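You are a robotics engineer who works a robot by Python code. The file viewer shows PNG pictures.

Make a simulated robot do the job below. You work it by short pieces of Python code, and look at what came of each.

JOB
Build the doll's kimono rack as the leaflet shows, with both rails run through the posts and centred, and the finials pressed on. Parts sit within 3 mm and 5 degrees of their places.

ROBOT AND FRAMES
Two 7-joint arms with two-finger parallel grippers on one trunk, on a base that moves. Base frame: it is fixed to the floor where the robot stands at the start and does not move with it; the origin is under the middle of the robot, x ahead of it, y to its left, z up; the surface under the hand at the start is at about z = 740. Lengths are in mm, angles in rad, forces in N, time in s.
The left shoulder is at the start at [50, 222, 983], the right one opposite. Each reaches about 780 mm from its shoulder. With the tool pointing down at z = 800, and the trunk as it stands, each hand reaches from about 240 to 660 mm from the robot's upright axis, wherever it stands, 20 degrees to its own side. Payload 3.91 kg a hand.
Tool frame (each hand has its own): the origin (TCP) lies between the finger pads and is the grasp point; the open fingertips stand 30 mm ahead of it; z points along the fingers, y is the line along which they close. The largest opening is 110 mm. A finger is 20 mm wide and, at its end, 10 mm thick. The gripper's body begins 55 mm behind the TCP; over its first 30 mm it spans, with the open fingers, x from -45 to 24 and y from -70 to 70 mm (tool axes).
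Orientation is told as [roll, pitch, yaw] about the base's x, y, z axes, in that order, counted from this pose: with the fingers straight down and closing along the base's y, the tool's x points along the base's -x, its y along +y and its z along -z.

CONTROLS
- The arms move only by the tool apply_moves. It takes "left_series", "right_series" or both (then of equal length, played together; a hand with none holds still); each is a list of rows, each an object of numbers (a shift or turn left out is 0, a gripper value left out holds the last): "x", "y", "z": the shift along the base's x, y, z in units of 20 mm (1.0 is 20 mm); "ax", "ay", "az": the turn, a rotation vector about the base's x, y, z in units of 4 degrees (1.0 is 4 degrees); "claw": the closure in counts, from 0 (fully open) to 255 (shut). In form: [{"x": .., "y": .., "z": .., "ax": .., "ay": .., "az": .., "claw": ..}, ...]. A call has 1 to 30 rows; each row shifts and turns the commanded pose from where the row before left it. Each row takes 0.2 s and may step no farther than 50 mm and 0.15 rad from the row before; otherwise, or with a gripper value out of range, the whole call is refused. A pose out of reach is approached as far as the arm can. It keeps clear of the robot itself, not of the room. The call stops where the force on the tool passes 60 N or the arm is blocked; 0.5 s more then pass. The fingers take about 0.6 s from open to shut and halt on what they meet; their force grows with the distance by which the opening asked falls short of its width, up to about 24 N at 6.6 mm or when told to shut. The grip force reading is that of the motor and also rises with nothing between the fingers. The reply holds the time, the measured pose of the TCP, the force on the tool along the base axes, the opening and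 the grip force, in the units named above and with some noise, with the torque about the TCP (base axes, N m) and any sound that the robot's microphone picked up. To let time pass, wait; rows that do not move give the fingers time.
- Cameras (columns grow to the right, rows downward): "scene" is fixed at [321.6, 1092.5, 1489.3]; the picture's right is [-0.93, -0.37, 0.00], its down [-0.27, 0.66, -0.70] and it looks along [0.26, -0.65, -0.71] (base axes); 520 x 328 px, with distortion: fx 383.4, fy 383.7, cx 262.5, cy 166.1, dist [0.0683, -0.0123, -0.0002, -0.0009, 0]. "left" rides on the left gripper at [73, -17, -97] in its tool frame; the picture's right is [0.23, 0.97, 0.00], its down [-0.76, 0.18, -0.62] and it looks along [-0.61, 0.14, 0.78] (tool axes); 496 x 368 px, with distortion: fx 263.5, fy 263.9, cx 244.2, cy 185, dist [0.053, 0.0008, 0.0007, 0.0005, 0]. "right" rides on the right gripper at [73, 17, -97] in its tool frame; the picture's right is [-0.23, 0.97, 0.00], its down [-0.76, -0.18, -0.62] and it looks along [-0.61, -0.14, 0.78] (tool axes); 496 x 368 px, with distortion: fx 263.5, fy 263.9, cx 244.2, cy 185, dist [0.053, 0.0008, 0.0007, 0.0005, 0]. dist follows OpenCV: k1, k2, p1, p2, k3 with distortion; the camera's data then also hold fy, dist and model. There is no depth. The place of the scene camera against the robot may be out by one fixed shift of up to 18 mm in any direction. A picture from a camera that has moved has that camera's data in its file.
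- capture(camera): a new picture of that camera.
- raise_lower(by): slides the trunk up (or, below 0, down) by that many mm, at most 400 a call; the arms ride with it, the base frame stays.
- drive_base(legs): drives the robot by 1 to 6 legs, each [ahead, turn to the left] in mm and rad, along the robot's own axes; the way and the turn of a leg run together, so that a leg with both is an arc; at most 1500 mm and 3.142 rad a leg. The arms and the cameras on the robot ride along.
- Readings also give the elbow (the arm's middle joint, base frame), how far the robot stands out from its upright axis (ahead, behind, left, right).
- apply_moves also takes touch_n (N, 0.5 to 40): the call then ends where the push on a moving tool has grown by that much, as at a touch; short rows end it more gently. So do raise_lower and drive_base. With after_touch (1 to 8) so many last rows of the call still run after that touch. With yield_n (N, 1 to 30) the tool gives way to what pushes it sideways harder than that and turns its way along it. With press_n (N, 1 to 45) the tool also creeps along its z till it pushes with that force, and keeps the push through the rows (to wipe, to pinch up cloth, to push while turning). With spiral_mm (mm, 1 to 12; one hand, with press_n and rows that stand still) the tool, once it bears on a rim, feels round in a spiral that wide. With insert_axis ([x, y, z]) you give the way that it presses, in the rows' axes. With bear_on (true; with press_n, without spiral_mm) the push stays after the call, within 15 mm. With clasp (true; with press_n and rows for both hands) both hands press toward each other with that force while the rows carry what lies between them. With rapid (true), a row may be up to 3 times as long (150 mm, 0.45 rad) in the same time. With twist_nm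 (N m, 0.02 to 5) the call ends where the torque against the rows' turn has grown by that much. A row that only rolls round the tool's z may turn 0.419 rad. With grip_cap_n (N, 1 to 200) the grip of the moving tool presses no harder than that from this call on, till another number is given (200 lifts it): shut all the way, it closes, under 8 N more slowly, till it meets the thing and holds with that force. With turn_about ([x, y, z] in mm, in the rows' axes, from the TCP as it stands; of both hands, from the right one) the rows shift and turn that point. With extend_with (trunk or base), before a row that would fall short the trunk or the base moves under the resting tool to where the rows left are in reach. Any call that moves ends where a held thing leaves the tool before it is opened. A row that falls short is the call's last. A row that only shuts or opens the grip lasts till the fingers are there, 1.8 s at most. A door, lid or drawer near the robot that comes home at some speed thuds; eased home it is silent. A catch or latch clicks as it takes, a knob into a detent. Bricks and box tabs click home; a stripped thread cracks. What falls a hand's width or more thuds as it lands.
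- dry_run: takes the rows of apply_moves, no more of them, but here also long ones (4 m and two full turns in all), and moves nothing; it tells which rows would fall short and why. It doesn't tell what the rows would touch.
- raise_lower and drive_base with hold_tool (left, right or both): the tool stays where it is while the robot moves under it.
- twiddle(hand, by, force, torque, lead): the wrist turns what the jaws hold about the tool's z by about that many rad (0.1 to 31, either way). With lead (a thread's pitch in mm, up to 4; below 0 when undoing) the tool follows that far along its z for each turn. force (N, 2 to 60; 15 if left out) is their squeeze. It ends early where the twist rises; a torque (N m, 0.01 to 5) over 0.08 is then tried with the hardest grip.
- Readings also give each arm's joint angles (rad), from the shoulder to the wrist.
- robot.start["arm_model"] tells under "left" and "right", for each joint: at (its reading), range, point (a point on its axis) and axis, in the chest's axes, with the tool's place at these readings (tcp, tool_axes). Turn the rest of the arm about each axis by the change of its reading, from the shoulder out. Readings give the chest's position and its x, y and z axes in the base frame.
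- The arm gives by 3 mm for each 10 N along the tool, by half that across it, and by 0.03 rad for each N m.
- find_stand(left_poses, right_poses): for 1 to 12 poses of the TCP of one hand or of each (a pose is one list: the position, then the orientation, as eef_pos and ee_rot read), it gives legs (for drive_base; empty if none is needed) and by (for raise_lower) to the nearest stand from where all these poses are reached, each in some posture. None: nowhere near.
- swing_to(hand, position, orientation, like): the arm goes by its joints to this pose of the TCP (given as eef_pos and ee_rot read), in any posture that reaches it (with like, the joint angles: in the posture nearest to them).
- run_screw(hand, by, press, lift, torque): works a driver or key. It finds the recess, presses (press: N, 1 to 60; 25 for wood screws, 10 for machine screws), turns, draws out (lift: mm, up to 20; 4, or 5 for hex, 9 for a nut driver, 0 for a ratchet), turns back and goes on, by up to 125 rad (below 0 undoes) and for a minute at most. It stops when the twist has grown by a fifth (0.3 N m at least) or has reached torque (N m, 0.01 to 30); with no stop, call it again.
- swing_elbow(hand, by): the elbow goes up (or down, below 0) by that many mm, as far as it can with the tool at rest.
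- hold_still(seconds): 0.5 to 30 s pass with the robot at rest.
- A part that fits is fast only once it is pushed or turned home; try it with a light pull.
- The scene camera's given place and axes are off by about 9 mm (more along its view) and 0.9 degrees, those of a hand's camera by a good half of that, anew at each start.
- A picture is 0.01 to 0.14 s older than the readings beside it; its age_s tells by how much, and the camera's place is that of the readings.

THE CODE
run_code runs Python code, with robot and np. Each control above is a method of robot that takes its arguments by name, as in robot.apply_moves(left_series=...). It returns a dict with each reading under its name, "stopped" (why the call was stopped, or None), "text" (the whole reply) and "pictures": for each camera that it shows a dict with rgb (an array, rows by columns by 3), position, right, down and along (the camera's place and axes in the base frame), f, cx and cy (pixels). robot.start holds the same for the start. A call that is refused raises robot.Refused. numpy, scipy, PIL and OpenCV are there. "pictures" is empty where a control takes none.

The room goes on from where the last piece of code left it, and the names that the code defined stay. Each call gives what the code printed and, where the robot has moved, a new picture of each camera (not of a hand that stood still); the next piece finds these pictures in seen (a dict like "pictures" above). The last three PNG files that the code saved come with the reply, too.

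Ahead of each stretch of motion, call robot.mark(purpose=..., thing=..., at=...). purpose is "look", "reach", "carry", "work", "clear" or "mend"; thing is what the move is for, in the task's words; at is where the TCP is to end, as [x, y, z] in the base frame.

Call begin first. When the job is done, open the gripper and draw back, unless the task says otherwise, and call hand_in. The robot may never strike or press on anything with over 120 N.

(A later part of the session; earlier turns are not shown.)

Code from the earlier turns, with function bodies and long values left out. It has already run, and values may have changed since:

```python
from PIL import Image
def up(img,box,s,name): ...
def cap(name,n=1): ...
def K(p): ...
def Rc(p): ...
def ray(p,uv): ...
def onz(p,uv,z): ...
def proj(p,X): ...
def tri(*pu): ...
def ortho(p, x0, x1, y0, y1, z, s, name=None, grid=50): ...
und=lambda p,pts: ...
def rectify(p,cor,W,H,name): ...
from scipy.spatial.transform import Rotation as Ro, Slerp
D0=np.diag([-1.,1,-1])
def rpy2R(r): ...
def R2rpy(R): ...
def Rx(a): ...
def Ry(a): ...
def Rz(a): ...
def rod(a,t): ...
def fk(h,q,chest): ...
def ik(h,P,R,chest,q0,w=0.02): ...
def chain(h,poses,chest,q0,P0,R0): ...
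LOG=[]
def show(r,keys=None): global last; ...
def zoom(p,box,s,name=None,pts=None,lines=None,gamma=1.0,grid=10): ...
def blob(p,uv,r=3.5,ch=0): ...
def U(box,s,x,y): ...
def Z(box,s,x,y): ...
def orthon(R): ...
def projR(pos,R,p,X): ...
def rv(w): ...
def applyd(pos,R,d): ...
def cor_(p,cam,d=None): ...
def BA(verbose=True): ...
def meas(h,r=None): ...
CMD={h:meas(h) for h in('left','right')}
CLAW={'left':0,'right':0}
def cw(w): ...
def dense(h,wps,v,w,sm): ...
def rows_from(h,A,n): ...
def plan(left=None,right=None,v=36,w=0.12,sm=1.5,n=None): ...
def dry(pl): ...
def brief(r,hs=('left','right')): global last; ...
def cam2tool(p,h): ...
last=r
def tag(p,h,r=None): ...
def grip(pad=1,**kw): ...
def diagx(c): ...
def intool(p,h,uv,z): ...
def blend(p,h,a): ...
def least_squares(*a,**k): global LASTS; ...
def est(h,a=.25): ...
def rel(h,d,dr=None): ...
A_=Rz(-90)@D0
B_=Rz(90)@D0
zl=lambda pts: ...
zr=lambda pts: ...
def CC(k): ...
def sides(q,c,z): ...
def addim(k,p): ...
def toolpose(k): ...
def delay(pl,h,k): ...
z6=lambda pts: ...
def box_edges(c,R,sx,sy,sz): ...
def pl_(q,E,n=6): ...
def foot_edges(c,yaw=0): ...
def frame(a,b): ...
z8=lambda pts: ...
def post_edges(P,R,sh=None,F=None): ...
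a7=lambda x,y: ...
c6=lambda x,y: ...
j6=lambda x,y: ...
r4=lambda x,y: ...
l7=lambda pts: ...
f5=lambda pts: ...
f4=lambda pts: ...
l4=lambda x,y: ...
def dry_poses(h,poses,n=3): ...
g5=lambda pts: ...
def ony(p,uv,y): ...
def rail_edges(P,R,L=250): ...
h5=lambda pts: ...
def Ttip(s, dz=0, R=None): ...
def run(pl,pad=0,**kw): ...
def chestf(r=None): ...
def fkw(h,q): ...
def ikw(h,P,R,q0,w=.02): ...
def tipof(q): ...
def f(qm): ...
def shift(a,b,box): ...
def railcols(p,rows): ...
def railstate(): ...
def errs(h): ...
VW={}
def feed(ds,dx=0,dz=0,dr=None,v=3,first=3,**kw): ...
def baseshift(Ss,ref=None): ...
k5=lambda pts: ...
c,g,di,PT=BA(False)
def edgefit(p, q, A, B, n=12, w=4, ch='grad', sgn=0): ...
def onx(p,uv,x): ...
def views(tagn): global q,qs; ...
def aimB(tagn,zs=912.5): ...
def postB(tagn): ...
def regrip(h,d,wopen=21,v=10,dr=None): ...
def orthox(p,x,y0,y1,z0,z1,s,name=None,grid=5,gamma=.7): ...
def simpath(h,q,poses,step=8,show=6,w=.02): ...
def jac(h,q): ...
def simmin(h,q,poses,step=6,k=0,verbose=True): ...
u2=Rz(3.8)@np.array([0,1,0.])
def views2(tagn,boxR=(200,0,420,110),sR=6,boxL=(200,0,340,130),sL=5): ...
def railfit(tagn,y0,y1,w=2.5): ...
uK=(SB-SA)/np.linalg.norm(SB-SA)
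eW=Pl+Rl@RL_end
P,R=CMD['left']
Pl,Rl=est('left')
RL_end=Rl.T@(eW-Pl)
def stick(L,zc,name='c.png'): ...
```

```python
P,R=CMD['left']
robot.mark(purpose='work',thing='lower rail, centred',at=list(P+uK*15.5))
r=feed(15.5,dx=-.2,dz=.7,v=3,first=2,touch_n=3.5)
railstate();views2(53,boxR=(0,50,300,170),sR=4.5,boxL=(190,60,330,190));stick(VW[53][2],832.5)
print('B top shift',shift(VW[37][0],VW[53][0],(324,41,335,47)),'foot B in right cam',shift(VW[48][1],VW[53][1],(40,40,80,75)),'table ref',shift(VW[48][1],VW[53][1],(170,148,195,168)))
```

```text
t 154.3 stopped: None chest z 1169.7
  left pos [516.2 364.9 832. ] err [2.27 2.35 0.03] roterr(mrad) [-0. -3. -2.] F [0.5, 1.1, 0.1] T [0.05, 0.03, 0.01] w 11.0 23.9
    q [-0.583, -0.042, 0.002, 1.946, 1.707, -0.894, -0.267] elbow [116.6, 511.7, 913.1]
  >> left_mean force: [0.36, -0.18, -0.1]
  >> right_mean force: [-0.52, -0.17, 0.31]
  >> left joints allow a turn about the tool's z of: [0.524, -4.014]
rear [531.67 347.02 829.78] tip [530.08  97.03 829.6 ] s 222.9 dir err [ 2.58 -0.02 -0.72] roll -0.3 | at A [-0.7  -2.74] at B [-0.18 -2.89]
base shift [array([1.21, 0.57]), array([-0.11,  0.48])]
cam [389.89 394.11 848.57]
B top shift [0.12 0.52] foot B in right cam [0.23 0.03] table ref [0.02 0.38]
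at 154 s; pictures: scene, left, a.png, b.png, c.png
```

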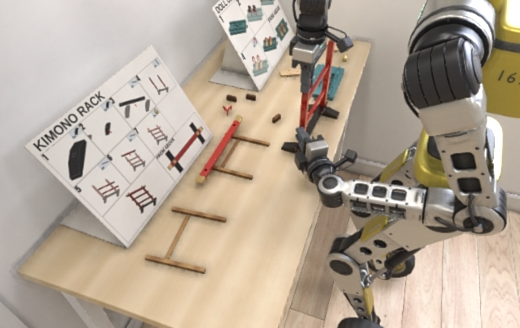

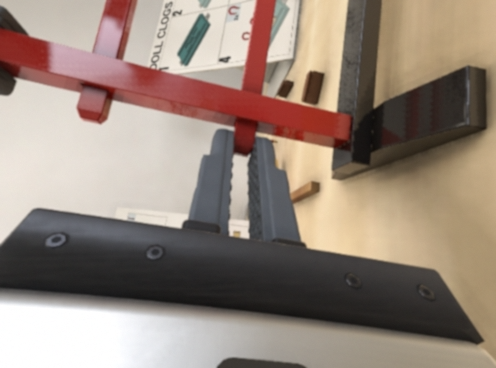

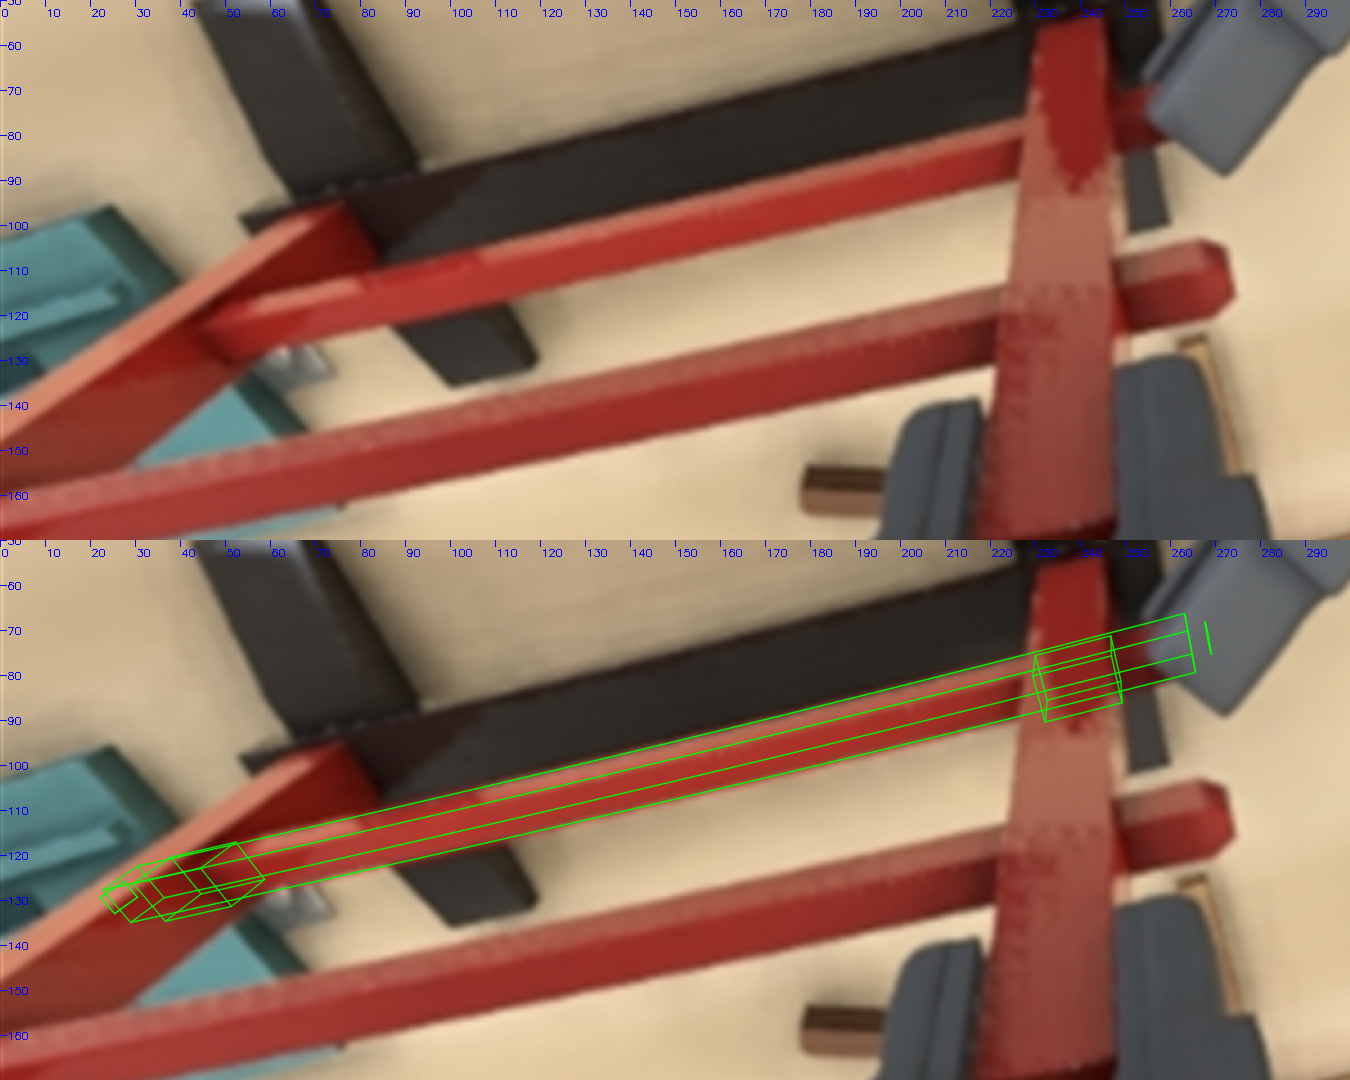

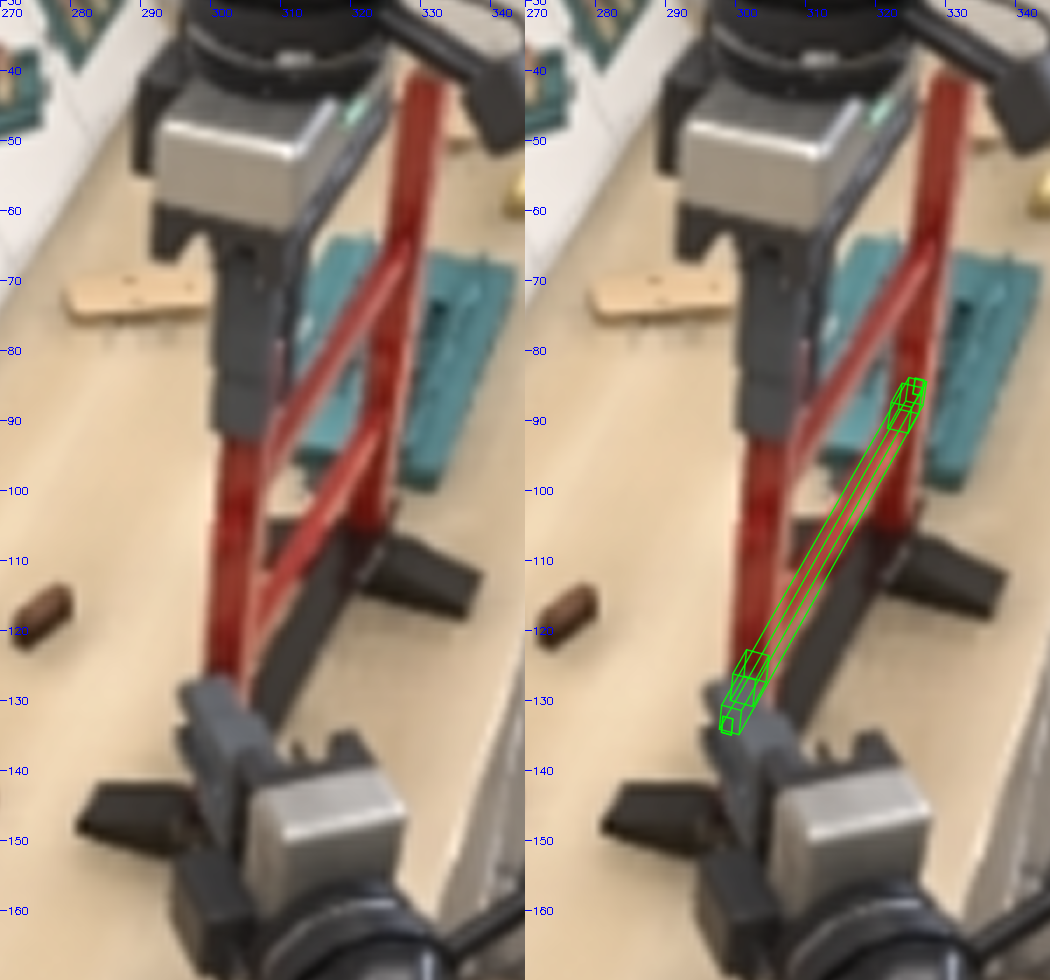

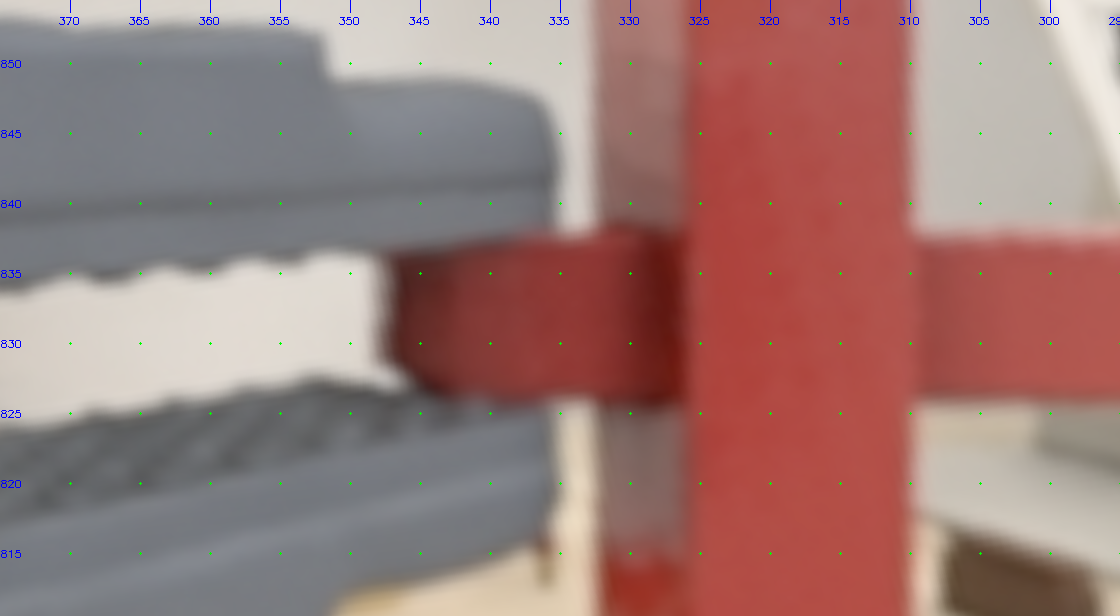

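```python
ql0=last['left_joint angles'];qr0=last['right_joint angles'];print(qr0,last['right_elbow'])
P,R=CMD['left'];TBc=np.array([740.4,410.5,779.])
for nm,Rb in(('A',A_),('B',B_)):
    print(nm);Rg=Rz(3.8)@Rb
    o=simmin('left',ql0,[(P+[0,30,0],R),(TBc+[0,0,70],Rg),(TBc,Rg),(TBc+[-20,0,120],Rg),([600,300,1050],Rb),([531,220,1045],Rb),([531,220,1010],Rb)])
Pr,Rr_=CMD['right']
print('right')
for yaw in(0,-45,45):
    Rn=Rz(yaw)@D0;print(yaw)
    o=simmin('right',qr0,[(Pr+[0,0,80],Rr_),([531,220,1080],D0),([535,60,1070],D0),([543,-216,860],Rn),([543,-216,775],Rn),([543,-216,860],Rn),([510,10,1060],Rn),([530,119,1060],Rn),([660,-215,860],Rn),([660,-215,775],Rn),([531,200,1070],Rn),([531,320,1070],Rn),([531,320,1025],Rn)])
```

```text
[1.78, 0.18, -1.751, 1.922, 1.719, -1.37, 1.695] [542.4, 39.5, 1226.5]
A
  -> [514. 393. 832.] [-0.59  0.    0.07  1.95  1.76 -0.93 -0.25] elbow [115. 526. 911.] wrist [392. 539. 832.] margin 0.37 q2max 0.0
  -> [740. 410. 849.] [ 0.96  0.27 -0.92  1.19  0.85 -1.71 -0.82] elbow [ 509.  581. 1012.] wrist [ 740.  410. 1039.] margin 0.3 q2max 0.45
  -> [740. 410. 779.] [ 0.89  0.23 -0.96  1.03  0.8  -1.53 -0.88] elbow [499. 567. 994.] wrist [740. 410. 969.] margin 0.31 q2max 0.27
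  -> [720. 410. 899.] [ 0.98  0.32 -0.88  1.38  0.9  -1.86 -0.73] elbow [ 510.  595. 1020.] wrist [ 720.  410. 1089.] margin 0.15 q2max 0.32
  -> [ 600.  300. 1050.] [ 1.11  0.03 -0.8   1.74  1.1  -2.32 -0.22] elbow [ 536.  508. 1050.] wrist [ 600.  300. 1240.] margin -0.31 q2max 0.32
  -> [ 531.  220. 1045.] [ 1.07 -0.22 -0.91  1.74  1.06 -2.33  0.03] elbow [ 519.  436. 1043.] wrist [ 531.  220. 1235.] margin -0.33 q2max 0.01
  -> [ 531.  220. 1010.] [ 1.01 -0.17 -0.98  1.76  1.01 -2.26 -0.  ] elbow [ 513.  449. 1025.] wrist [ 531.  220. 1200.] margin -0.31 q2max -0.17
B
  -> [514. 393. 832.] [-0.59  0.    0.07  1.95  1.76 -0.93 -0.25] elbow [115. 526. 911.] wrist [392. 539. 832.] margin 0.37 q2max 0.0
  -> [740. 410. 849.] [ 0.71 -0.28  0.06  1.19 -0.27 -1.9   1.71] elbow [462. 435. 965.] wrist [ 740.  411. 1039.] margin 0.11 q2max 0.04
  -> [740. 410. 779.] [ 0.66 -0.26  0.08  1.03 -0.25 -1.69  1.73] elbow [454. 442. 955.] wrist [740. 411. 969.] margin 0.12 q2max -0.26
  -> [720. 410. 899.] [ 0.7  -0.3   0.04  1.38 -0.29 -2.08  1.68] elbow [460. 428. 966.] wrist [ 720.  411. 1089.] margin -0.07 q2max -0.26
  -> [ 600.  300. 1050.] [ 0.75 -0.6  -0.24  1.74 -0.47 -2.58  1.79] elbow [ 439.  345. 1005.] wrist [ 600.  300. 1240.] margin -0.58 q2max -0.31
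  -> [ 531.  220. 1045.] [ 0.54 -0.79 -0.5   1.74 -0.55 -2.56  1.99] elbow [ 377.  300. 1004.] wrist [ 531.  220. 1235.] margin -0.58 q2max -0.61
  -> [ 531.  220. 1010.] [ 0.43 -0.74 -0.54  1.76 -0.53 -2.48  2.  ] elbow [362. 309. 984.] wrist [ 531.  220. 1200.] margin -0.53 q2max -0.74
right
0
  -> [ 530.  319. 1064.] [ 1.91  0.2  -1.6   1.88  1.9  -1.5   1.64] elbow [ 532.   31. 1266.] wrist [ 531.  319. 1254.] margin 0.5 q2max 0.2
  -> [ 531.  220. 1080.] [ 1.94  0.55 -1.59  2.09  1.93 -1.57  1.52] elbow [ 498.  -67. 1264.] wrist [ 531.  220. 1270.] margin 0.42 q2max 0.55
  -> [ 535.   60. 1070.] [ 1.92  1.12 -1.62  2.22  1.86 -1.69  1.1 ] elbow [ 388. -185. 1220.] wrist [ 535.   60. 1260.] margin 0.29 q2max 1.12
  -> [ 543. -216.  860.] [ 1.55  1.53 -1.95  1.64  1.54 -1.17  0.09] elbow [ 277. -221. 1162.] wrist [ 543. -216. 1050.] margin 0.28 q2max 1.56
  -> [ 543. -216.  775.] [ 1.38  1.38 -2.06  1.48  1.6  -0.89  0.08] elbow [ 318. -214. 1146.] wrist [ 543. -216.  965.] margin 0.5 q2max 1.52
  -> [ 543. -216.  860.] [ 1.55  1.53 -1.95  1.64  1.54 -1.17  0.09] elbow [ 277. -221. 1162.] wrist [ 543. -216. 1050.] margin 0.51 q2max 1.53
  -> [ 510.   10. 1060.] [ 1.91  1.34 -1.61  2.3   1.82 -1.73  0.96] elbow [ 331. -210. 1198.] wrist [ 510.   10. 1250.] margin 0.22 q2max 1.6
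  -> [ 530.  119. 1060.] [ 1.89  0.92 -1.61  2.24  1.85 -1.62  1.3 ] elbow [ 434. -153. 1230.] wrist [ 530.  119. 1250.] margin 0.21 q2max 1.32
  -> [ 660. -215.  860.] [ 1.45  1.13 -1.83  1.14  1.68 -1.22 -0.03] elbow [ 390. -188. 1148.] wrist [ 660. -215. 1050.] margin 0.27 q2max 1.28
  -> [ 660. -215.  775.] [ 1.25  1.   -1.84  0.94  1.76 -1.03 -0.11] elbow [ 414. -167. 1109.] wrist [ 660. -215.  965.] margin 0.72 q2max 1.13
  -> [ 531.  200. 1070.] [ 1.89  0.62 -1.58  2.14  1.89 -1.58  1.5 ] elbow [ 491.  -86. 1250.] wrist [ 531.  200. 1260.] margin 0.33 q2max 1.2
  -> [ 531.  320. 1070.] [ 1.89  0.2  -1.57  1.87  1.89 -1.54  1.64] elbow [ 533.   31. 1264.] wrist [ 531.  320. 1260.] margin 0.39 q2max 0.6
  -> [ 531.  320. 1025.] [ 1.82  0.19 -1.65  1.91  1.8  -1.46  1.67] elbow [ 539.   33. 1242.] wrist [ 531.  320. 1215.] margin 0.48 q2max 0.2
-45
  -> [ 530.  319. 1064.] [ 1.91  0.2  -1.6   1.88  1.9  -1.5   1.64] elbow [ 532.   31. 1266.] wrist [ 531.  319. 1254.] margin 0.5 q2max 0.2
  -> [ 531.  220. 1080.] [ 1.94  0.55 -1.59  2.09  1.93 -1.57  1.52] elbow [ 498.  -67. 1264.] wrist [ 531.  220. 1270.] margin 0.42 q2max 0.55
  -> [ 535.   60. 1070.] [ 1.92  1.12 -1.62  2.22  1.86 -1.69  1.1 ] elbow [ 388. -185. 1220.] wrist [ 535.   60. 1260.] margin 0.29 q2max 1.12
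  -> [ 543. -216.  860.] [ 1.56  1.53 -1.96  1.64  1.54 -1.17  0.88] elbow [ 277. -221. 1162.] wrist [ 543. -216. 1050.] margin 0.28 q2max 1.56
  -> [ 543. -216.  775.] [ 1.38  1.38 -2.07  1.48  1.6  -0.89  0.86] elbow [ 318. -214. 1146.] wrist [ 543. -216.  965.] margin 0.5 q2max 1.52
  -> [ 543. -216.  860.] [ 1.56  1.53 -1.96  1.64  1.54 -1.17  0.88] elbow [ 277. -221. 1162.] wrist [ 543. -216. 1050.] margin 0.5 q2max 1.53
  -> [ 510.   10. 1060.] [ 1.92  1.34 -1.62  2.3   1.82 -1.73  1.74] elbow [ 331. -210. 1199.] wrist [ 510.   10. 1250.] margin 0.22 q2max 1.6
  -> [ 530.  119. 1060.] [ 1.9   0.92 -1.62  2.24  1.86 -1.62  2.08] elbow [ 434. -153. 1231.] wrist [ 530.  119. 1250.] margin 0.21 q2max 1.32
  -> [ 660. -215.  860.] [ 1.46  1.13 -1.84  1.14  1.69 -1.21  0.76] elbow [ 390. -188. 1148.] wrist [ 660. -215. 1050.] margin 0.27 q2max 1.28
  -> [ 660. -215.  775.] [ 1.25  1.   -1.85  0.94  1.77 -1.03  0.67] elbow [ 415. -167. 1109.] wrist [ 660. -215.  965.] margin 0.71 q2max 1.13
  -> [ 531.  200. 1070.] [ 1.9   0.62 -1.58  2.14  1.89 -1.58  2.28] elbow [ 490.  -86. 1251.] wrist [ 531.  200. 1260.] margin 0.33 q2max 1.2
  -> [ 531.  320. 1070.] [ 1.9   0.2  -1.58  1.87  1.9  -1.53  2.43] elbow [ 532.   31. 1265.] wrist [ 531.  320. 1260.] margin 0.39 q2max 0.6
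  -> [ 531.  320. 1025.] [ 1.83  0.19 -1.66  1.91  1.8  -1.46  2.45] elbow [ 539.   33. 1243.] wrist [ 531.  320. 1215.] margin 0.49 q2max 0.2
45
  -> [ 530.  319. 1064.] [ 1.91  0.2  -1.6   1.88  1.9  -1.5   1.64] elbow [ 532.   31. 1266.] wrist [ 531.  319. 1254.] margin 0.5 q2max 0.2
  -> [ 531.  220. 1080.] [ 1.94  0.55 -1.59  2.09  1.93 -1.57  1.52] elbow [ 498.  -67. 1264.] wrist [ 531.  220. 1270.] margin 0.42 q2max 0.55
  -> [ 535.   60. 1070.] [ 1.92  1.12 -1.62  2.22  1.86 -1.69  1.1 ] elbow [ 388. -185. 1220.] wrist [ 535.   60. 1260.] margin 0.29 q2max 1.12
  -> [ 543. -216.  860.] [ 1.54  1.53 -1.94  1.64  1.54 -1.17 -0.69] elbow [ 277. -221. 1162.] wrist [ 543. -216. 1050.] margin 0.28 q2max 1.56
  -> [ 543. -216.  775.] [ 1.37  1.38 -2.05  1.48  1.6  -0.89 -0.71] elbow [ 318. -214. 1146.] wrist [ 543. -216.  965.] margin 0.51 q2max 1.52
  -> [ 543. -216.  860.] [ 1.55  1.53 -1.94  1.64  1.54 -1.17 -0.69] elbow [ 277. -221. 1162.] wrist [ 543. -216. 1050.] margin 0.52 q2max 1.53
  -> [ 510.   10. 1060.] [ 1.9   1.34 -1.6   2.3   1.82 -1.74  0.17] elbow [ 331. -210. 1198.] wrist [ 510.   10. 1250.] margin 0.22 q2max 1.6
  -> [ 530.  119. 1060.] [ 1.88  0.92 -1.6   2.24  1.85 -1.62  0.52] elbow [ 435. -153. 1229.] wrist [ 530.  119. 1250.] margin 0.21 q2max 1.32
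  -> [ 660. -215.  860.] [ 1.45  1.13 -1.83  1.14  1.68 -1.22 -0.81] elbow [ 390. -188. 1147.] wrist [ 660. -215. 1050.] margin 0.27 q2max 1.28
  -> [ 660. -215.  775.] [ 1.25  1.   -1.83  0.94  1.76 -1.04 -0.9 ] elbow [ 414. -167. 1108.] wrist [ 660. -215.  965.] margin 0.73 q2max 1.13
  -> [ 531.  200. 1070.] [ 1.89  0.62 -1.57  2.14  1.89 -1.59  0.71] elbow [ 491.  -86. 1249.] wrist [ 531.  200. 1260.] margin 0.33 q2max 1.2
  -> [ 531.  320. 1070.] [ 1.89  0.2  -1.57  1.87  1.89 -1.54  0.86] elbow [ 533.   31. 1262.] wrist [ 531.  320. 1260.] margin 0.39 q2max 0.6
  -> [ 531.  320. 1025.] [ 1.82  0.19 -1.65  1.91  1.79 -1.47  0.88] elbow [ 540.   33. 1241.] wrist [ 531.  320. 1215.] margin 0.48 q2max 0.2
at 154 s; pictures: none, as the robot has not moved
```

```python
for th in(30,40,50):
    print(th);Rb=Rx(-th)@B_;Rg=Rz(3.8)@Rb
    o=simmin('left',ql0,[(P+[0,30,0],R),(TBc+[0,20,70],Rg),(TBc+[0,20,0],Rg),(TBc+[-10,20,120],Rg),([600,320,1050],Rb),([531,240,1045],Rb),([531,240,1005],Rb)])
print(FN1 if 'FN1' in globals() else None)
```

```text
30
  -> [514. 393. 832.] [-0.59  0.    0.07  1.95  1.76 -0.93 -0.25] elbow [115. 526. 911.] wrist [392. 539. 832.] margin 0.37 q2max 0.0
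  -> [740. 430. 849.] [ 0.63  0.06 -0.04  1.26  0.61 -1.8   1.82] elbow [455. 535. 942.] wrist [ 734.  525. 1014.] margin 0.21 q2max 0.1
  -> [740. 430. 779.] [ 0.59  0.06 -0.05  1.08  0.6  -1.61  1.71] elbow [446. 534. 934.] wrist [734. 525. 944.] margin 0.23 q2max 0.06
  -> [730. 430. 899.] [ 0.66  0.06 -0.02  1.4   0.63 -1.94  1.91] elbow [460. 534. 946.] wrist [ 724.  525. 1064.] margin 0.07 q2max 0.06
  -> [ 600.  320. 1050.] [ 0.7  -0.27 -0.16  1.97  0.63 -2.44  2.42] elbow [459. 433. 963.] wrist [ 600.  415. 1215.] margin -0.43 q2max 0.05
  -> [ 531.  240. 1045.] [ 0.55 -0.43 -0.44  2.09  0.49 -2.39  2.59] elbow [414. 386. 951.] wrist [ 531.  335. 1210.] margin -0.43 q2max -0.29
  -> [ 531.  240. 1005.] [ 0.44 -0.35 -0.49  2.1   0.47 -2.28  2.54] elbow [393. 408. 926.] wrist [ 531.  335. 1170.] margin -0.37 q2max -0.35
40
  -> [514. 393. 832.] [-0.59  0.    0.07  1.95  1.76 -0.93 -0.25] elbow [115. 526. 911.] wrist [392. 539. 832.] margin 0.37 q2max 0.0
  -> [740. 430. 849.] [ 0.61  0.15 -0.07  1.23  0.87 -1.7   1.82] elbow [449. 560. 940.] wrist [732. 552. 995.] margin 0.3 q2max 0.16
  -> [740. 430. 779.] [ 0.59  0.13 -0.08  1.02  0.85 -1.54  1.66] elbow [444. 555. 935.] wrist [732. 552. 925.] margin 0.32 q2max 0.15
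  -> [730. 430. 899.] [ 0.63  0.15 -0.05  1.38  0.89 -1.83  1.94] elbow [452. 562. 943.] wrist [ 722.  552. 1045.] margin 0.18 q2max 0.15
  -> [ 600.  320. 1050.] [ 0.65 -0.11 -0.17  2.01  0.94 -2.23  2.56] elbow [457. 479. 947.] wrist [ 600.  442. 1196.] margin -0.22 q2max 0.15
  -> [ 531.  240. 1045.] [ 0.53 -0.25 -0.45  2.16  0.77 -2.17  2.74] elbow [422. 434. 933.] wrist [ 531.  362. 1191.] margin -0.22 q2max -0.12
  -> [ 531.  240. 1005.] [ 0.43 -0.18 -0.49  2.16  0.73 -2.06  2.66] elbow [398. 455. 912.] wrist [ 531.  362. 1151.] margin -0.15 q2max -0.18
50
  -> [514. 393. 832.] [-0.59  0.    0.07  1.95  1.76 -0.93 -0.25] elbow [115. 526. 911.] wrist [392. 539. 832.] margin 0.37 q2max 0.0
  -> [740. 430. 849.] [ 0.6   0.22 -0.11  1.16  1.12 -1.61  1.77] elbow [444. 580. 940.] wrist [731. 576. 971.] margin 0.4 q2max 0.24
  -> [740. 430. 779.] [ 0.6   0.19 -0.12  0.92  1.1  -1.48  1.57] elbow [444. 571. 939.] wrist [731. 576. 901.] margin 0.41 q2max 0.22
  -> [730. 430. 899.] [ 0.6   0.24 -0.09  1.34  1.14 -1.7   1.91] elbow [443. 585. 941.] wrist [ 721.  576. 1021.] margin 0.3 q2max 0.24
  -> [ 600.  320. 1050.] [ 0.6   0.05 -0.2   2.04  1.17 -1.97  2.61] elbow [447. 529. 935.] wrist [ 600.  466. 1172.] margin 0.04 q2max 0.24
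  -> [ 531.  240. 1045.] [ 0.51 -0.08 -0.47  2.2   0.96 -1.9   2.79] elbow [421. 485. 919.] wrist [ 531.  386. 1167.] margin 0.04 q2max 0.05
  -> [ 531.  240. 1005.] [ 0.39 -0.02 -0.5   2.19  0.92 -1.81  2.69] elbow [393. 502. 902.] wrist [ 531.  386. 1127.] margin 0.12 q2max -0.02
None
at 154 s; pictures: none, as the robot has not moved
```

```python
th=47;RbT=Rx(-th)@B_;RgT=Rz(3.85)@RbT
TgT=np.array([740.4,410.6,0])+u2*15+[0,0,749.5+30*np.cos(np.radians(th))+10*np.sin(np.radians(th))];print(TgT)
a=Ro.from_matrix(RgT@R.T).as_rotvec()
for nm,mid in(('direct',[]),('arc1',[([560,440,850],.45)]),('arc2',[([560,460,860],.7),([660,470,860],1)]),('arc3',[([540,430,850],.7),([640,450,860],1)]),('arc4',[([545,450,870],.9),([640,460,870],1)])):
    print(nm)
    o=simmin('left',ql0,[(P+[0,28,0],R)]+[(p,rv(a*f)@R) for p,f in mid]+[(TgT+[0,0,65],RgT),(TgT,RgT),(TgT+[-10,0,110],RgT),([610,290,1050],RbT),([531,235,1048],RbT),([531,235,1009],RbT)])
```

```text
[739.41 425.57 777.27]
direct
  -> [514. 391. 832.] [-0.59 -0.    0.06  1.95  1.76 -0.93 -0.26] elbow [115. 525. 911.] wrist [392. 537. 832.] margin 0.37 q2max -0.0
  -> [739. 426. 842.] [ 0.59  0.18 -0.09  1.18  1.02 -1.63  1.78] elbow [443. 570. 937.] wrist [730. 564. 972.] margin 0.38 q2max 0.2
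  -> [739. 426. 777.] [ 0.59  0.16 -0.1   0.96  1.01 -1.49  1.6 ] elbow [443. 563. 936.] wrist [730. 564. 907.] margin 0.39 q2max 0.18
  -> [729. 426. 887.] [ 0.59  0.2  -0.08  1.34  1.04 -1.72  1.9 ] elbow [443. 574. 938.] wrist [ 720.  564. 1017.] margin 0.29 q2max 0.2
  -> [ 610.  290. 1050.] [ 0.64 -0.06 -0.25  1.96  1.02 -2.01  2.59] elbow [456. 493. 944.] wrist [ 610.  429. 1180.] margin -0.01 q2max 0.19
  -> [ 531.  235. 1048.] [ 0.52 -0.17 -0.46  2.18  0.88 -2.01  2.78] elbow [422. 460. 925.] wrist [ 531.  374. 1178.] margin -0.01 q2max -0.07
  -> [ 531.  235. 1009.] [ 0.41 -0.1  -0.49  2.18  0.84 -1.91  2.68] elbow [395. 478. 906.] wrist [ 531.  374. 1139.] margin 0.02 q2max -0.1
arc1
  -> [514. 391. 832.] [-0.59 -0.    0.06  1.95  1.76 -0.93 -0.26] elbow [115. 525. 911.] wrist [392. 537. 832.] margin 0.37 q2max -0.0
  -> [560. 440. 850.] [-0.38  0.27  0.09  2.14  1.2  -1.05  1.1 ] elbow [176. 602. 896.] wrist [462. 581. 931.] margin 0.37 q2max 0.27
  -> [739. 426. 842.] [ 0.6   0.22 -0.15  1.18  1.09 -1.59  1.8 ] elbow [444. 580. 940.] wrist [730. 564. 972.] margin 0.38 q2max 0.29
  -> [739. 426. 777.] [ 0.59  0.2  -0.17  0.96  1.07 -1.46  1.62] elbow [443. 572. 937.] wrist [730. 564. 907.] margin 0.43 q2max 0.22
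  -> [729. 426. 887.] [ 0.59  0.24 -0.14  1.34  1.11 -1.68  1.93] elbow [442. 586. 941.] wrist [ 720.  564. 1017.] margin 0.33 q2max 0.24
  -> [ 610.  290. 1050.] [ 0.66  0.01 -0.3   1.96  1.08 -1.95  2.63] elbow [461. 513. 947.] wrist [ 610.  429. 1180.] margin 0.06 q2max 0.24
  -> [ 531.  235. 1048.] [ 0.55 -0.1  -0.5   2.18  0.94 -1.94  2.83] elbow [432. 479. 928.] wrist [ 531.  374. 1178.] margin 0.06 q2max -0.0
  -> [ 531.  235. 1009.] [ 0.45 -0.04 -0.53  2.18  0.9  -1.85  2.74] elbow [406. 497. 909.] wrist [ 531.  374. 1139.] margin 0.08 q2max -0.04
arc2
  -> [514. 391. 832.] [-0.59 -0.    0.06  1.95  1.76 -0.93 -0.26] elbow [115. 525. 911.] wrist [392. 537. 832.] margin 0.37 q2max -0.0
  -> [560. 460. 860.] [-0.23  0.36  0.11  2.14  1.17 -1.36  1.59] elbow [220. 629. 895.] wrist [497. 599. 973.] margin 0.33 q2max 0.36
  -> [660. 470. 860.] [ 0.33  0.38 -0.07  1.6   1.22 -1.68  1.92] elbow [373. 629. 914.] wrist [651. 609. 990.] margin 0.33 q2max 0.39
  -> [739. 426. 842.] [ 0.6   0.25 -0.19  1.18  1.12 -1.57  1.81] elbow [444. 587. 942.] wrist [730. 564. 972.] margin 0.34 q2max 0.38
  -> [739. 426. 777.] [ 0.59  0.22 -0.21  0.96  1.11 -1.45  1.63] elbow [443. 577. 939.] wrist [730. 564. 907.] margin 0.45 q2max 0.25
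  -> [729. 426. 887.] [ 0.6   0.27 -0.18  1.34  1.14 -1.65  1.94] elbow [442. 593. 943.] wrist [ 720.  564. 1017.] margin 0.35 q2max 0.27
  -> [ 610.  290. 1050.] [ 0.68  0.05 -0.33  1.96  1.12 -1.91  2.65] elbow [464. 524. 949.] wrist [ 610.  429. 1180.] margin 0.1 q2max 0.27
  -> [ 531.  235. 1048.] [ 0.58 -0.05 -0.52  2.18  0.98 -1.9   2.86] elbow [438. 491. 930.] wrist [ 531.  374. 1178.] margin 0.1 q2max 0.04
  -> [ 531.  235. 1009.] [ 0.47  0.   -0.56  2.18  0.93 -1.81  2.77] elbow [412. 508. 912.] wrist [ 531.  374. 1139.] margin 0.12 q2max 0.0
arc3
  -> [514. 391. 832.] [-0.59 -0.    0.06  1.95  1.76 -0.93 -0.26] elbow [115. 525. 911.] wrist [392. 537. 832.] margin 0.37 q2max -0.0
  -> [540. 430. 850.] [-0.3   0.25  0.07  2.2   1.05 -1.36  1.57] elbow [199. 597. 888.] wrist [477. 569. 963.] margin 0.3 q2max 0.25
  -> [640. 450. 860.] [ 0.26  0.3  -0.02  1.71  1.13 -1.73  1.95] elbow [357. 605. 899.] wrist [631. 589. 990.] margin 0.28 q2max 0.3
  -> [739. 426. 842.] [ 0.59  0.21 -0.13  1.18  1.06 -1.61  1.79] elbow [443. 576. 939.] wrist [730. 564. 972.] margin 0.29 q2max 0.29
  -> [739. 426. 777.] [ 0.59  0.18 -0.14  0.96  1.05 -1.48  1.61] elbow [443. 568. 937.] wrist [730. 564. 907.] margin 0.41 q2max 0.2
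  -> [729. 426. 887.] [ 0.59  0.22 -0.11  1.34  1.08 -1.7   1.92] elbow [442. 580. 939.] wrist [ 720.  564. 1017.] margin 0.31 q2max 0.22
  -> [ 610.  290. 1050.] [ 0.65 -0.03 -0.27  1.96  1.06 -1.98  2.61] elbow [459. 504. 945.] wrist [ 610.  429. 1180.] margin 0.03 q2max 0.22
  -> [ 531.  235. 1048.] [ 0.54 -0.13 -0.48  2.18  0.92 -1.97  2.81] elbow [427. 470. 926.] wrist [ 531.  374. 1178.] margin 0.03 q2max -0.03
  -> [ 531.  235. 1009.] [ 0.43 -0.07 -0.51  2.18  0.87 -1.88  2.71] elbow [401. 488. 907.] wrist [ 531.  374. 1139.] margin 0.05 q2max -0.07
arc4
  -> [514. 391. 832.] [-0.59 -0.    0.06  1.95  1.76 -0.93 -0.26] elbow [115. 525. 911.] wrist [392. 537. 832.] margin 0.37 q2max -0.0
  -> [545. 450. 870.] [-0.12  0.34  0.08  2.15  1.16 -1.63  1.92] elbow [251. 621. 889.] wrist [517. 589. 997.] margin 0.27 q2max 0.34
  -> [640. 460. 870.] [ 0.27  0.34 -0.02  1.72  1.18 -1.73  1.97] elbow [359. 617. 904.] wrist [ 631.  599. 1000.] margin 0.28 q2max 0.34
  -> [739. 426. 842.] [ 0.59  0.22 -0.15  1.18  1.08 -1.59  1.8 ] elbow [444. 580. 940.] wrist [730. 564. 972.] margin 0.28 q2max 0.33
  -> [739. 426. 777.] [ 0.59  0.19 -0.16  0.96  1.07 -1.46  1.62] elbow [443. 571. 937.] wrist [730. 564. 907.] margin 0.43 q2max 0.22
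  -> [729. 426. 887.] [ 0.59  0.24 -0.13  1.34  1.1  -1.68  1.93] elbow [442. 585. 940.] wrist [ 720.  564. 1017.] margin 0.33 q2max 0.24
  -> [ 610.  290. 1050.] [ 0.66  0.   -0.29  1.96  1.08 -1.95  2.62] elbow [461. 512. 947.] wrist [ 610.  429. 1180.] margin 0.05 q2max 0.24
  -> [ 531.  235. 1048.] [ 0.55 -0.1  -0.5   2.18  0.94 -1.95  2.83] elbow [431. 478. 927.] wrist [ 531.  374. 1178.] margin 0.05 q2max -0.0
  -> [ 531.  235. 1009.] [ 0.44 -0.04 -0.53  2.18  0.9  -1.85  2.73] elbow [405. 496. 909.] wrist [ 531.  374. 1139.] margin 0.08 q2max -0.04
at 154 s; pictures: none, as the robot has not moved
```

```python
def nullscan(h,q,n=30,step=.05,sg=1,every=5):
    q=np.array(q,float);P0,R0,_=fkw(h,q);prev=None;out=[]
    for i in range(n):
        p,r,J=jac(h,q);v=np.linalg.svd(J)[2][-1]
        if prev is None:
            if (fkw(h,q+v*.01)[2][3][2]-fkw(h,q)[2][3][2])*sg<0: v=-v
        elif v@prev<0: v=-v
        prev=v;q=q+v*step
        for it in range(2):
            p,r,J=jac(h,q);e=np.r_[(P0-p)/1000,Ro.from_matrix(R0@r.T).as_rotvec()];q=q+np.linalg.pinv(J)@e
        out.append(q.copy())
        if i%every==every-1: print(np.round(q,2),np.round(fkw(h,q)[2][3]))
    return out
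o=simmin('left',ql0,[(P+[0,28,0],R),([560,460,860],rv(a*.7)@R),(TgT+[0,0,65],RgT),(TgT,RgT),(TgT+[-10,0,110],RgT),([610,290,1050],RbT),([531,235,1040],RbT)])
nullscan('left',o[-1]);
for th_ in(35,40):
    print(th_);o2=simmin('left',o[-1],[([531,235,1040],Rx(-th_)@B_)]);nullscan('left',o2[-1],20)
```

```text
-> [514. 391. 832.] [-0.59 -0.    0.06  1.95  1.76 -0.93 -0.26] elbow [115. 525. 911.] wrist [392. 537. 832.] margin 0.37 q2max -0.0
  -> [560. 460. 860.] [-0.23  0.36  0.11  2.14  1.17 -1.36  1.59] elbow [220. 629. 895.] wrist [497. 599. 973.] margin 0.33 q2max 0.36
  -> [739. 426. 842.] [ 0.6   0.24 -0.18  1.18  1.11 -1.58  1.8 ] elbow [444. 584. 941.] wrist [730. 564. 972.] margin 0.39 q2max 0.36
  -> [739. 426. 777.] [ 0.59  0.21 -0.19  0.96  1.09 -1.45  1.62] elbow [443. 574. 938.] wrist [730. 564. 907.] margin 0.44 q2max 0.24
  -> [729. 426. 887.] [ 0.6   0.26 -0.16  1.34  1.13 -1.67  1.93] elbow [442. 590. 942.] wrist [ 720.  564. 1017.] margin 0.34 q2max 0.26
  -> [ 610.  290. 1050.] [ 0.67  0.03 -0.31  1.96  1.1  -1.93  2.64] elbow [463. 519. 948.] wrist [ 610.  429. 1180.] margin 0.08 q2max 0.26
  -> [ 531.  235. 1040.] [ 0.54 -0.06 -0.52  2.18  0.95 -1.9   2.83] elbow [430. 489. 925.] wrist [ 531.  374. 1170.] margin 0.08 q2max 0.02
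[ 0.62  0.06 -0.6   2.18  1.05 -1.77  2.91] [449. 524. 937.]
[ 0.71  0.18 -0.69  2.18  1.13 -1.64  2.98] [468. 558. 956.]
[ 0.81  0.29 -0.8   2.18  1.21 -1.5   3.04] [484. 588. 981.]
[ 0.93  0.39 -0.92  2.18  1.27 -1.36  3.09] [ 498.  613. 1011.]
[ 1.06  0.46 -1.05  2.18  1.33 -1.22  3.13] [ 509.  633. 1044.]
[ 1.19  0.52 -1.19  2.18  1.38 -1.09  3.16] [ 517.  647. 1078.]
35
  -> [ 531.  235. 1040.] [ 0.68 -0.1  -0.6   2.12  0.92 -2.06  2.92] elbow [459. 477. 950.] wrist [ 531.  344. 1196.] margin -0.05 q2max -0.07
[ 0.76  0.02 -0.68  2.12  1.04 -1.94  3.01] [479. 509. 964.]
[ 0.86  0.13 -0.77  2.12  1.14 -1.81  3.09] [497. 539. 986.]
[ 0.96  0.22 -0.88  2.12  1.23 -1.67  3.14] [ 512.  567. 1013.]
[ 1.08  0.31 -1.    2.12  1.31 -1.53  3.19] [ 524.  590. 1044.]
40
  -> [ 531.  235. 1040.] [ 0.62 -0.08 -0.57  2.15  0.93 -2.    2.89] elbow [448. 482. 939.] wrist [ 531.  357. 1186.] margin 0.01 q2max -0.07
[ 0.7   0.04 -0.65  2.15  1.04 -1.87  2.97] [468. 516. 953.]
[ 0.8   0.15 -0.74  2.15  1.13 -1.74  3.05] [486. 548. 973.]
[ 0.9   0.25 -0.85  2.15  1.22 -1.6   3.1 ] [ 502.  576. 1000.]
[ 1.02  0.34 -0.96  2.15  1.29 -1.46  3.15] [ 514.  600. 1030.]
at 154 s; pictures: none, as the robot has not moved
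```

```python
print(last['text']);print(LOG[31])
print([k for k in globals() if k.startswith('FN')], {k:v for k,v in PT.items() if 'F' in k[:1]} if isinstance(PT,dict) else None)
Image.fromarray(zoom(VW[53][0],(265,20,385,110),10)).save('a.png')
```

```text
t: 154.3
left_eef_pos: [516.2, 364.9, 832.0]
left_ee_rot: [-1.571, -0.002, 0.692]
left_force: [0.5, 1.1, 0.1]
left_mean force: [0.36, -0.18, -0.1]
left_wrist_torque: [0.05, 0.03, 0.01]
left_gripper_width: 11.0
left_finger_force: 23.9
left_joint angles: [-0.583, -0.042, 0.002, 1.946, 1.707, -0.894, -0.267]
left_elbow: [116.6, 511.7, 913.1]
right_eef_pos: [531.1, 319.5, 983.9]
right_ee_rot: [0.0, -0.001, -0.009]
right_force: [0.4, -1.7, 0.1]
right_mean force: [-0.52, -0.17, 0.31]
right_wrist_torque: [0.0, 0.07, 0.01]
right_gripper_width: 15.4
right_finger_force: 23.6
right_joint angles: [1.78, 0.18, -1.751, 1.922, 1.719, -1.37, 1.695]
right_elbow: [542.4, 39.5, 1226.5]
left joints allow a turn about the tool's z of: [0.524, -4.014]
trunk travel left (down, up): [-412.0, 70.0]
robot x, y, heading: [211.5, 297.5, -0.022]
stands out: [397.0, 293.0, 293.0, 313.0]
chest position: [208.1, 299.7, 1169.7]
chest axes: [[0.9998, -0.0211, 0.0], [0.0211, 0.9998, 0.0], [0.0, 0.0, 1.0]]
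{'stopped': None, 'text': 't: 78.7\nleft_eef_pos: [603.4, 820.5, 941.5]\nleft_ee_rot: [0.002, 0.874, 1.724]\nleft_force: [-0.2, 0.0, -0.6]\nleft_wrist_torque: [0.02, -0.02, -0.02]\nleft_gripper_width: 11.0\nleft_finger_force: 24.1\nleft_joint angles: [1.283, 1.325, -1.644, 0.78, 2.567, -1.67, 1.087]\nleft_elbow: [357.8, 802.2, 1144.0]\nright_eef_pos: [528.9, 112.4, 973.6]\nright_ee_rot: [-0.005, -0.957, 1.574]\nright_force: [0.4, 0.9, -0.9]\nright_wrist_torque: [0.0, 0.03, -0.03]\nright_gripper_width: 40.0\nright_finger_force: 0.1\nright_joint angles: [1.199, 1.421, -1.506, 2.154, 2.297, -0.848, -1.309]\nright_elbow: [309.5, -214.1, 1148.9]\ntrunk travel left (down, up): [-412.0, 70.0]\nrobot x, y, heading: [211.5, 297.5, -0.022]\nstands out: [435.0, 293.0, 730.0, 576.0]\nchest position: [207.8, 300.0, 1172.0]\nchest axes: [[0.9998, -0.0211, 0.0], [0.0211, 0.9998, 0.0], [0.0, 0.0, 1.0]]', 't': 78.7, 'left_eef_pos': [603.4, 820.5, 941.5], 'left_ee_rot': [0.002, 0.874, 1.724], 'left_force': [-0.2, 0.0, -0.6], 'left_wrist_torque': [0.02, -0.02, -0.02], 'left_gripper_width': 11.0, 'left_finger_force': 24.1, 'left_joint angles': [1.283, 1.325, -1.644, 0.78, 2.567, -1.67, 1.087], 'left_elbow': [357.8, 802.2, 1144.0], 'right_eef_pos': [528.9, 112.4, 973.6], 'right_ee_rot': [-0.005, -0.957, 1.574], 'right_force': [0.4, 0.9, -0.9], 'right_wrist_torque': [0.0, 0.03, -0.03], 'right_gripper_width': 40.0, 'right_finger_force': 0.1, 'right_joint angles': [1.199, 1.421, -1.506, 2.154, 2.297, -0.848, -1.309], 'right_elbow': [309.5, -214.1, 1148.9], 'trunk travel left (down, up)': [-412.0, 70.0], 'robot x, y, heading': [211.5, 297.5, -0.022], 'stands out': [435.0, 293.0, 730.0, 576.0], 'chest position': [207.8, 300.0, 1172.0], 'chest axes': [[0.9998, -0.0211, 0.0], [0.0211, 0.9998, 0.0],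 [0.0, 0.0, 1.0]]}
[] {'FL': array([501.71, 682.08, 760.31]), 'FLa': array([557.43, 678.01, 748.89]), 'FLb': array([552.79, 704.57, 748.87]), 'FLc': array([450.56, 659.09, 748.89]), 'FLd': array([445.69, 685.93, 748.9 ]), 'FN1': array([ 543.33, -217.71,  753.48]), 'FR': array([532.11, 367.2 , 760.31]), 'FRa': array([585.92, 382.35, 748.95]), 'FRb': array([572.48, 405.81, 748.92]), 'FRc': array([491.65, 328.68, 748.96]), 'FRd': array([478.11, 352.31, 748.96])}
at 154 s; pictures: a.png
```

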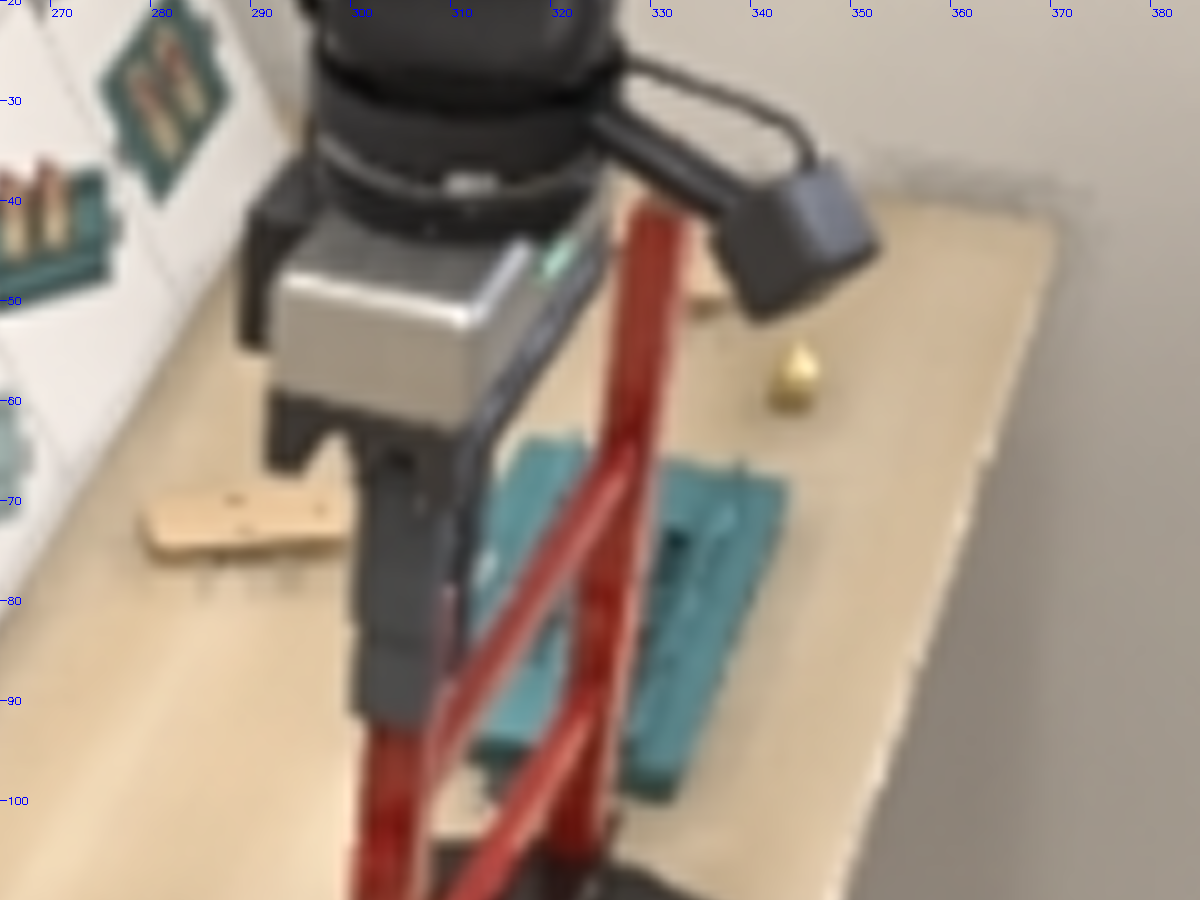

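```python
qs=cor_(VW[53][0],'scene');print('table corner',onz(qs,(370,42.5),740.5),onz(qs,(352,39.5),740.5))
P,R=CMD['left'];Pr,Rr_=CMD['right']
robot.mark(purpose='work',thing='lower rail, centred',at=list(P+uK*1.1))
r=robot.apply_moves(left_series=[dict(y=-.03),dict(y=-.025)]);CMD['left']=(P+[0,-1.1,0],R);brief(r,('left',))
P,R=CMD['left']
CLAW['left']=cw(29);CLAW['right']=cw(40)
PpT=TgT+[0,0,62];a=Ro.from_matrix(RgT@R.T).as_rotvec()
PlookR=np.array([531,225,1085.])
pl=plan(left=[(P+[0,28,0],R,None,14),(np.array([565,455,858.]),rv(a*.65)@R,None,30),(PpT,RgT,None,30)],
        right=[(Pr+[0,0,25],Rr_,None,8),(Pr+[0,0,85],Rr_,None,12),(PlookR,D0,None,12)],v=30,w=.12,sm=1.3)
for a_,b_ in zip(pl['left'][1],pl['right'][1]): print(a_[0].round(),b_[0].round())
pl={h:([{'claw':x[2]}]+x[0],[CMD[h]]+x[1],x[2]) for h,x in pl.items()}
if dry(pl):
    robot.mark(purpose='reach',thing='top bar (left hand); right hand leaves the post for a finial',at=list(PpT))
    r=run(pl,pad=1)
```

```text
table corner [ 485.4  -399.46  740.5 ] [ 557.99 -396.33  740.5 ]
t 154.8 stopped: None chest z 1169.7
  left pos [514.9 361.  832.6] err [ 0.97 -0.45  0.63] roterr(mrad) [-4. -2.  0.] F [1.2, -0.1, -0.5] T [0.02, 0.04, 0.05] w 11.0 23.3
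    q [-0.583, -0.044, 0.0, 1.946, 1.705, -0.892, -0.271] elbow [113.7, 509.0, 913.5]
  >> left joints allow a turn about the tool's z of: [0.524, -4.014]
[514. 362. 832.] [530. 319. 984.]
[514. 370. 832.] [530. 319. 989.]
[514. 383. 832.] [530. 319. 996.]
[517. 393. 834.] [ 530.  319. 1004.]
[523. 401. 836.] [ 530.  319. 1012.]
[528. 408. 839.] [ 530.  319. 1023.]
[534. 415. 842.] [ 530.  319. 1035.]
[540. 423. 845.] [ 530.  319. 1046.]
[546. 430. 848.] [ 530.  319. 1057.]
[551. 437. 851.] [ 530.  318. 1067.]
[557. 445. 854.] [ 530.  309. 1071.]
[564. 451. 856.] [ 530.  298. 1073.]
[582. 452. 856.] [ 530.  287. 1074.]
[609. 448. 853.] [ 530.  276. 1076.]
[638. 443. 850.] [ 531.  265. 1078.]
[666. 438. 847.] [ 531.  254. 1080.]
[694. 433. 844.] [ 531.  243. 1082.]
[721. 429. 841.] [ 531.  232. 1084.]
[738. 426. 839.] [ 531.  226. 1085.]
[739. 426. 839.] [ 531.  225. 1085.]
21 rows: every row is in reach
t 159.7 stopped: None chest z 1171.4
  left pos [741.  425.3 838.1] err [ 1.59 -0.27 -1.17] roterr(mrad) [-4.  0.  0.] F [-0.6, -0.2, 0.5] T [-0.03, 0.03, -0.01] w 28.9 0.1
    q [0.602, 0.251, -0.199, 1.155, 1.131, -1.555, 1.792] elbow [448.0, 584.6, 942.7]
  right pos [ 533.   225.  1085.1] err [2.  0.  0.1] roterr(mrad) [-0. -2. -0.] F [-0.1, -0.3, 0.5] T [0.01, 0.03, 0.03] w 40.2 0.1
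    q [1.925, 0.531, -1.566, 2.073, 1.925, -1.583, 1.527] elbow [500.4, -60.8, 1263.4]
  >> left joints allow a turn about the tool's z of: [4.712, -1.745]
  >> right joints allow a turn about the tool's z of: [2.269, -4.538]
at 160 s; pictures: scene, right, left
```

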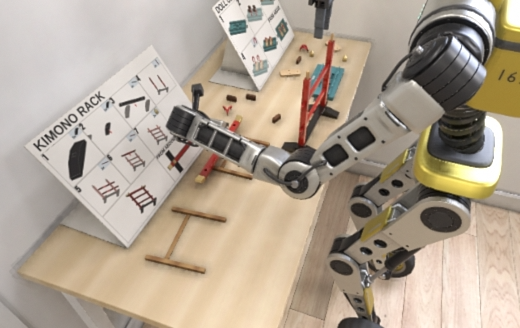

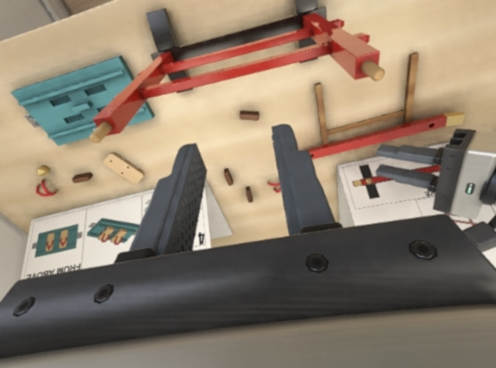

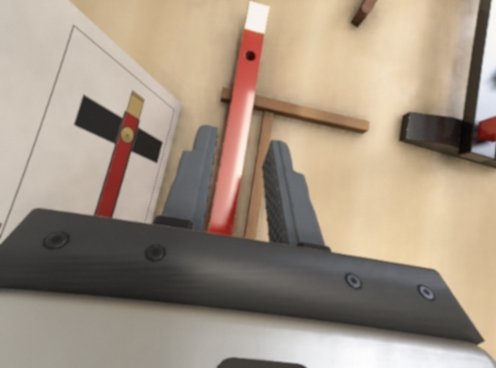

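```python
L54=tag(cap('left',12),'left');ql=cor_(blend(L54,'left',.25),'left')
R54=tag(cap('right',14),'right');qr=cor_(blend(R54,'right',.25),'right');S54=cap('scene',16);qs=cor_(S54,'scene')
ortho(ql,660,840,250,470,762.4,5,'a.png',grid=10)
Image.fromarray(zoom(R54,(0,0,400,210),3.6)).save('b.png')
print('leaflet corner',onz(ql,(182,103),740.5),onz(ql,(150,205),740.5))
u=blob(L54,(250.5,56),6.5);print('TB2',u,onz(ql,u,762.4))
Image.fromarray(zoom(S54,(10,30,260,260),5)).save('c.png')
```

```text
leaflet corner [793.8  357.43 740.5 ] [795.95 448.8  740.5 ]
TB2 (np.float64(250.0902757558358), np.float64(55.501131293480796)) [747.37 309.79 762.4 ]
at 160 s; pictures: a.png, b.png, c.png
```

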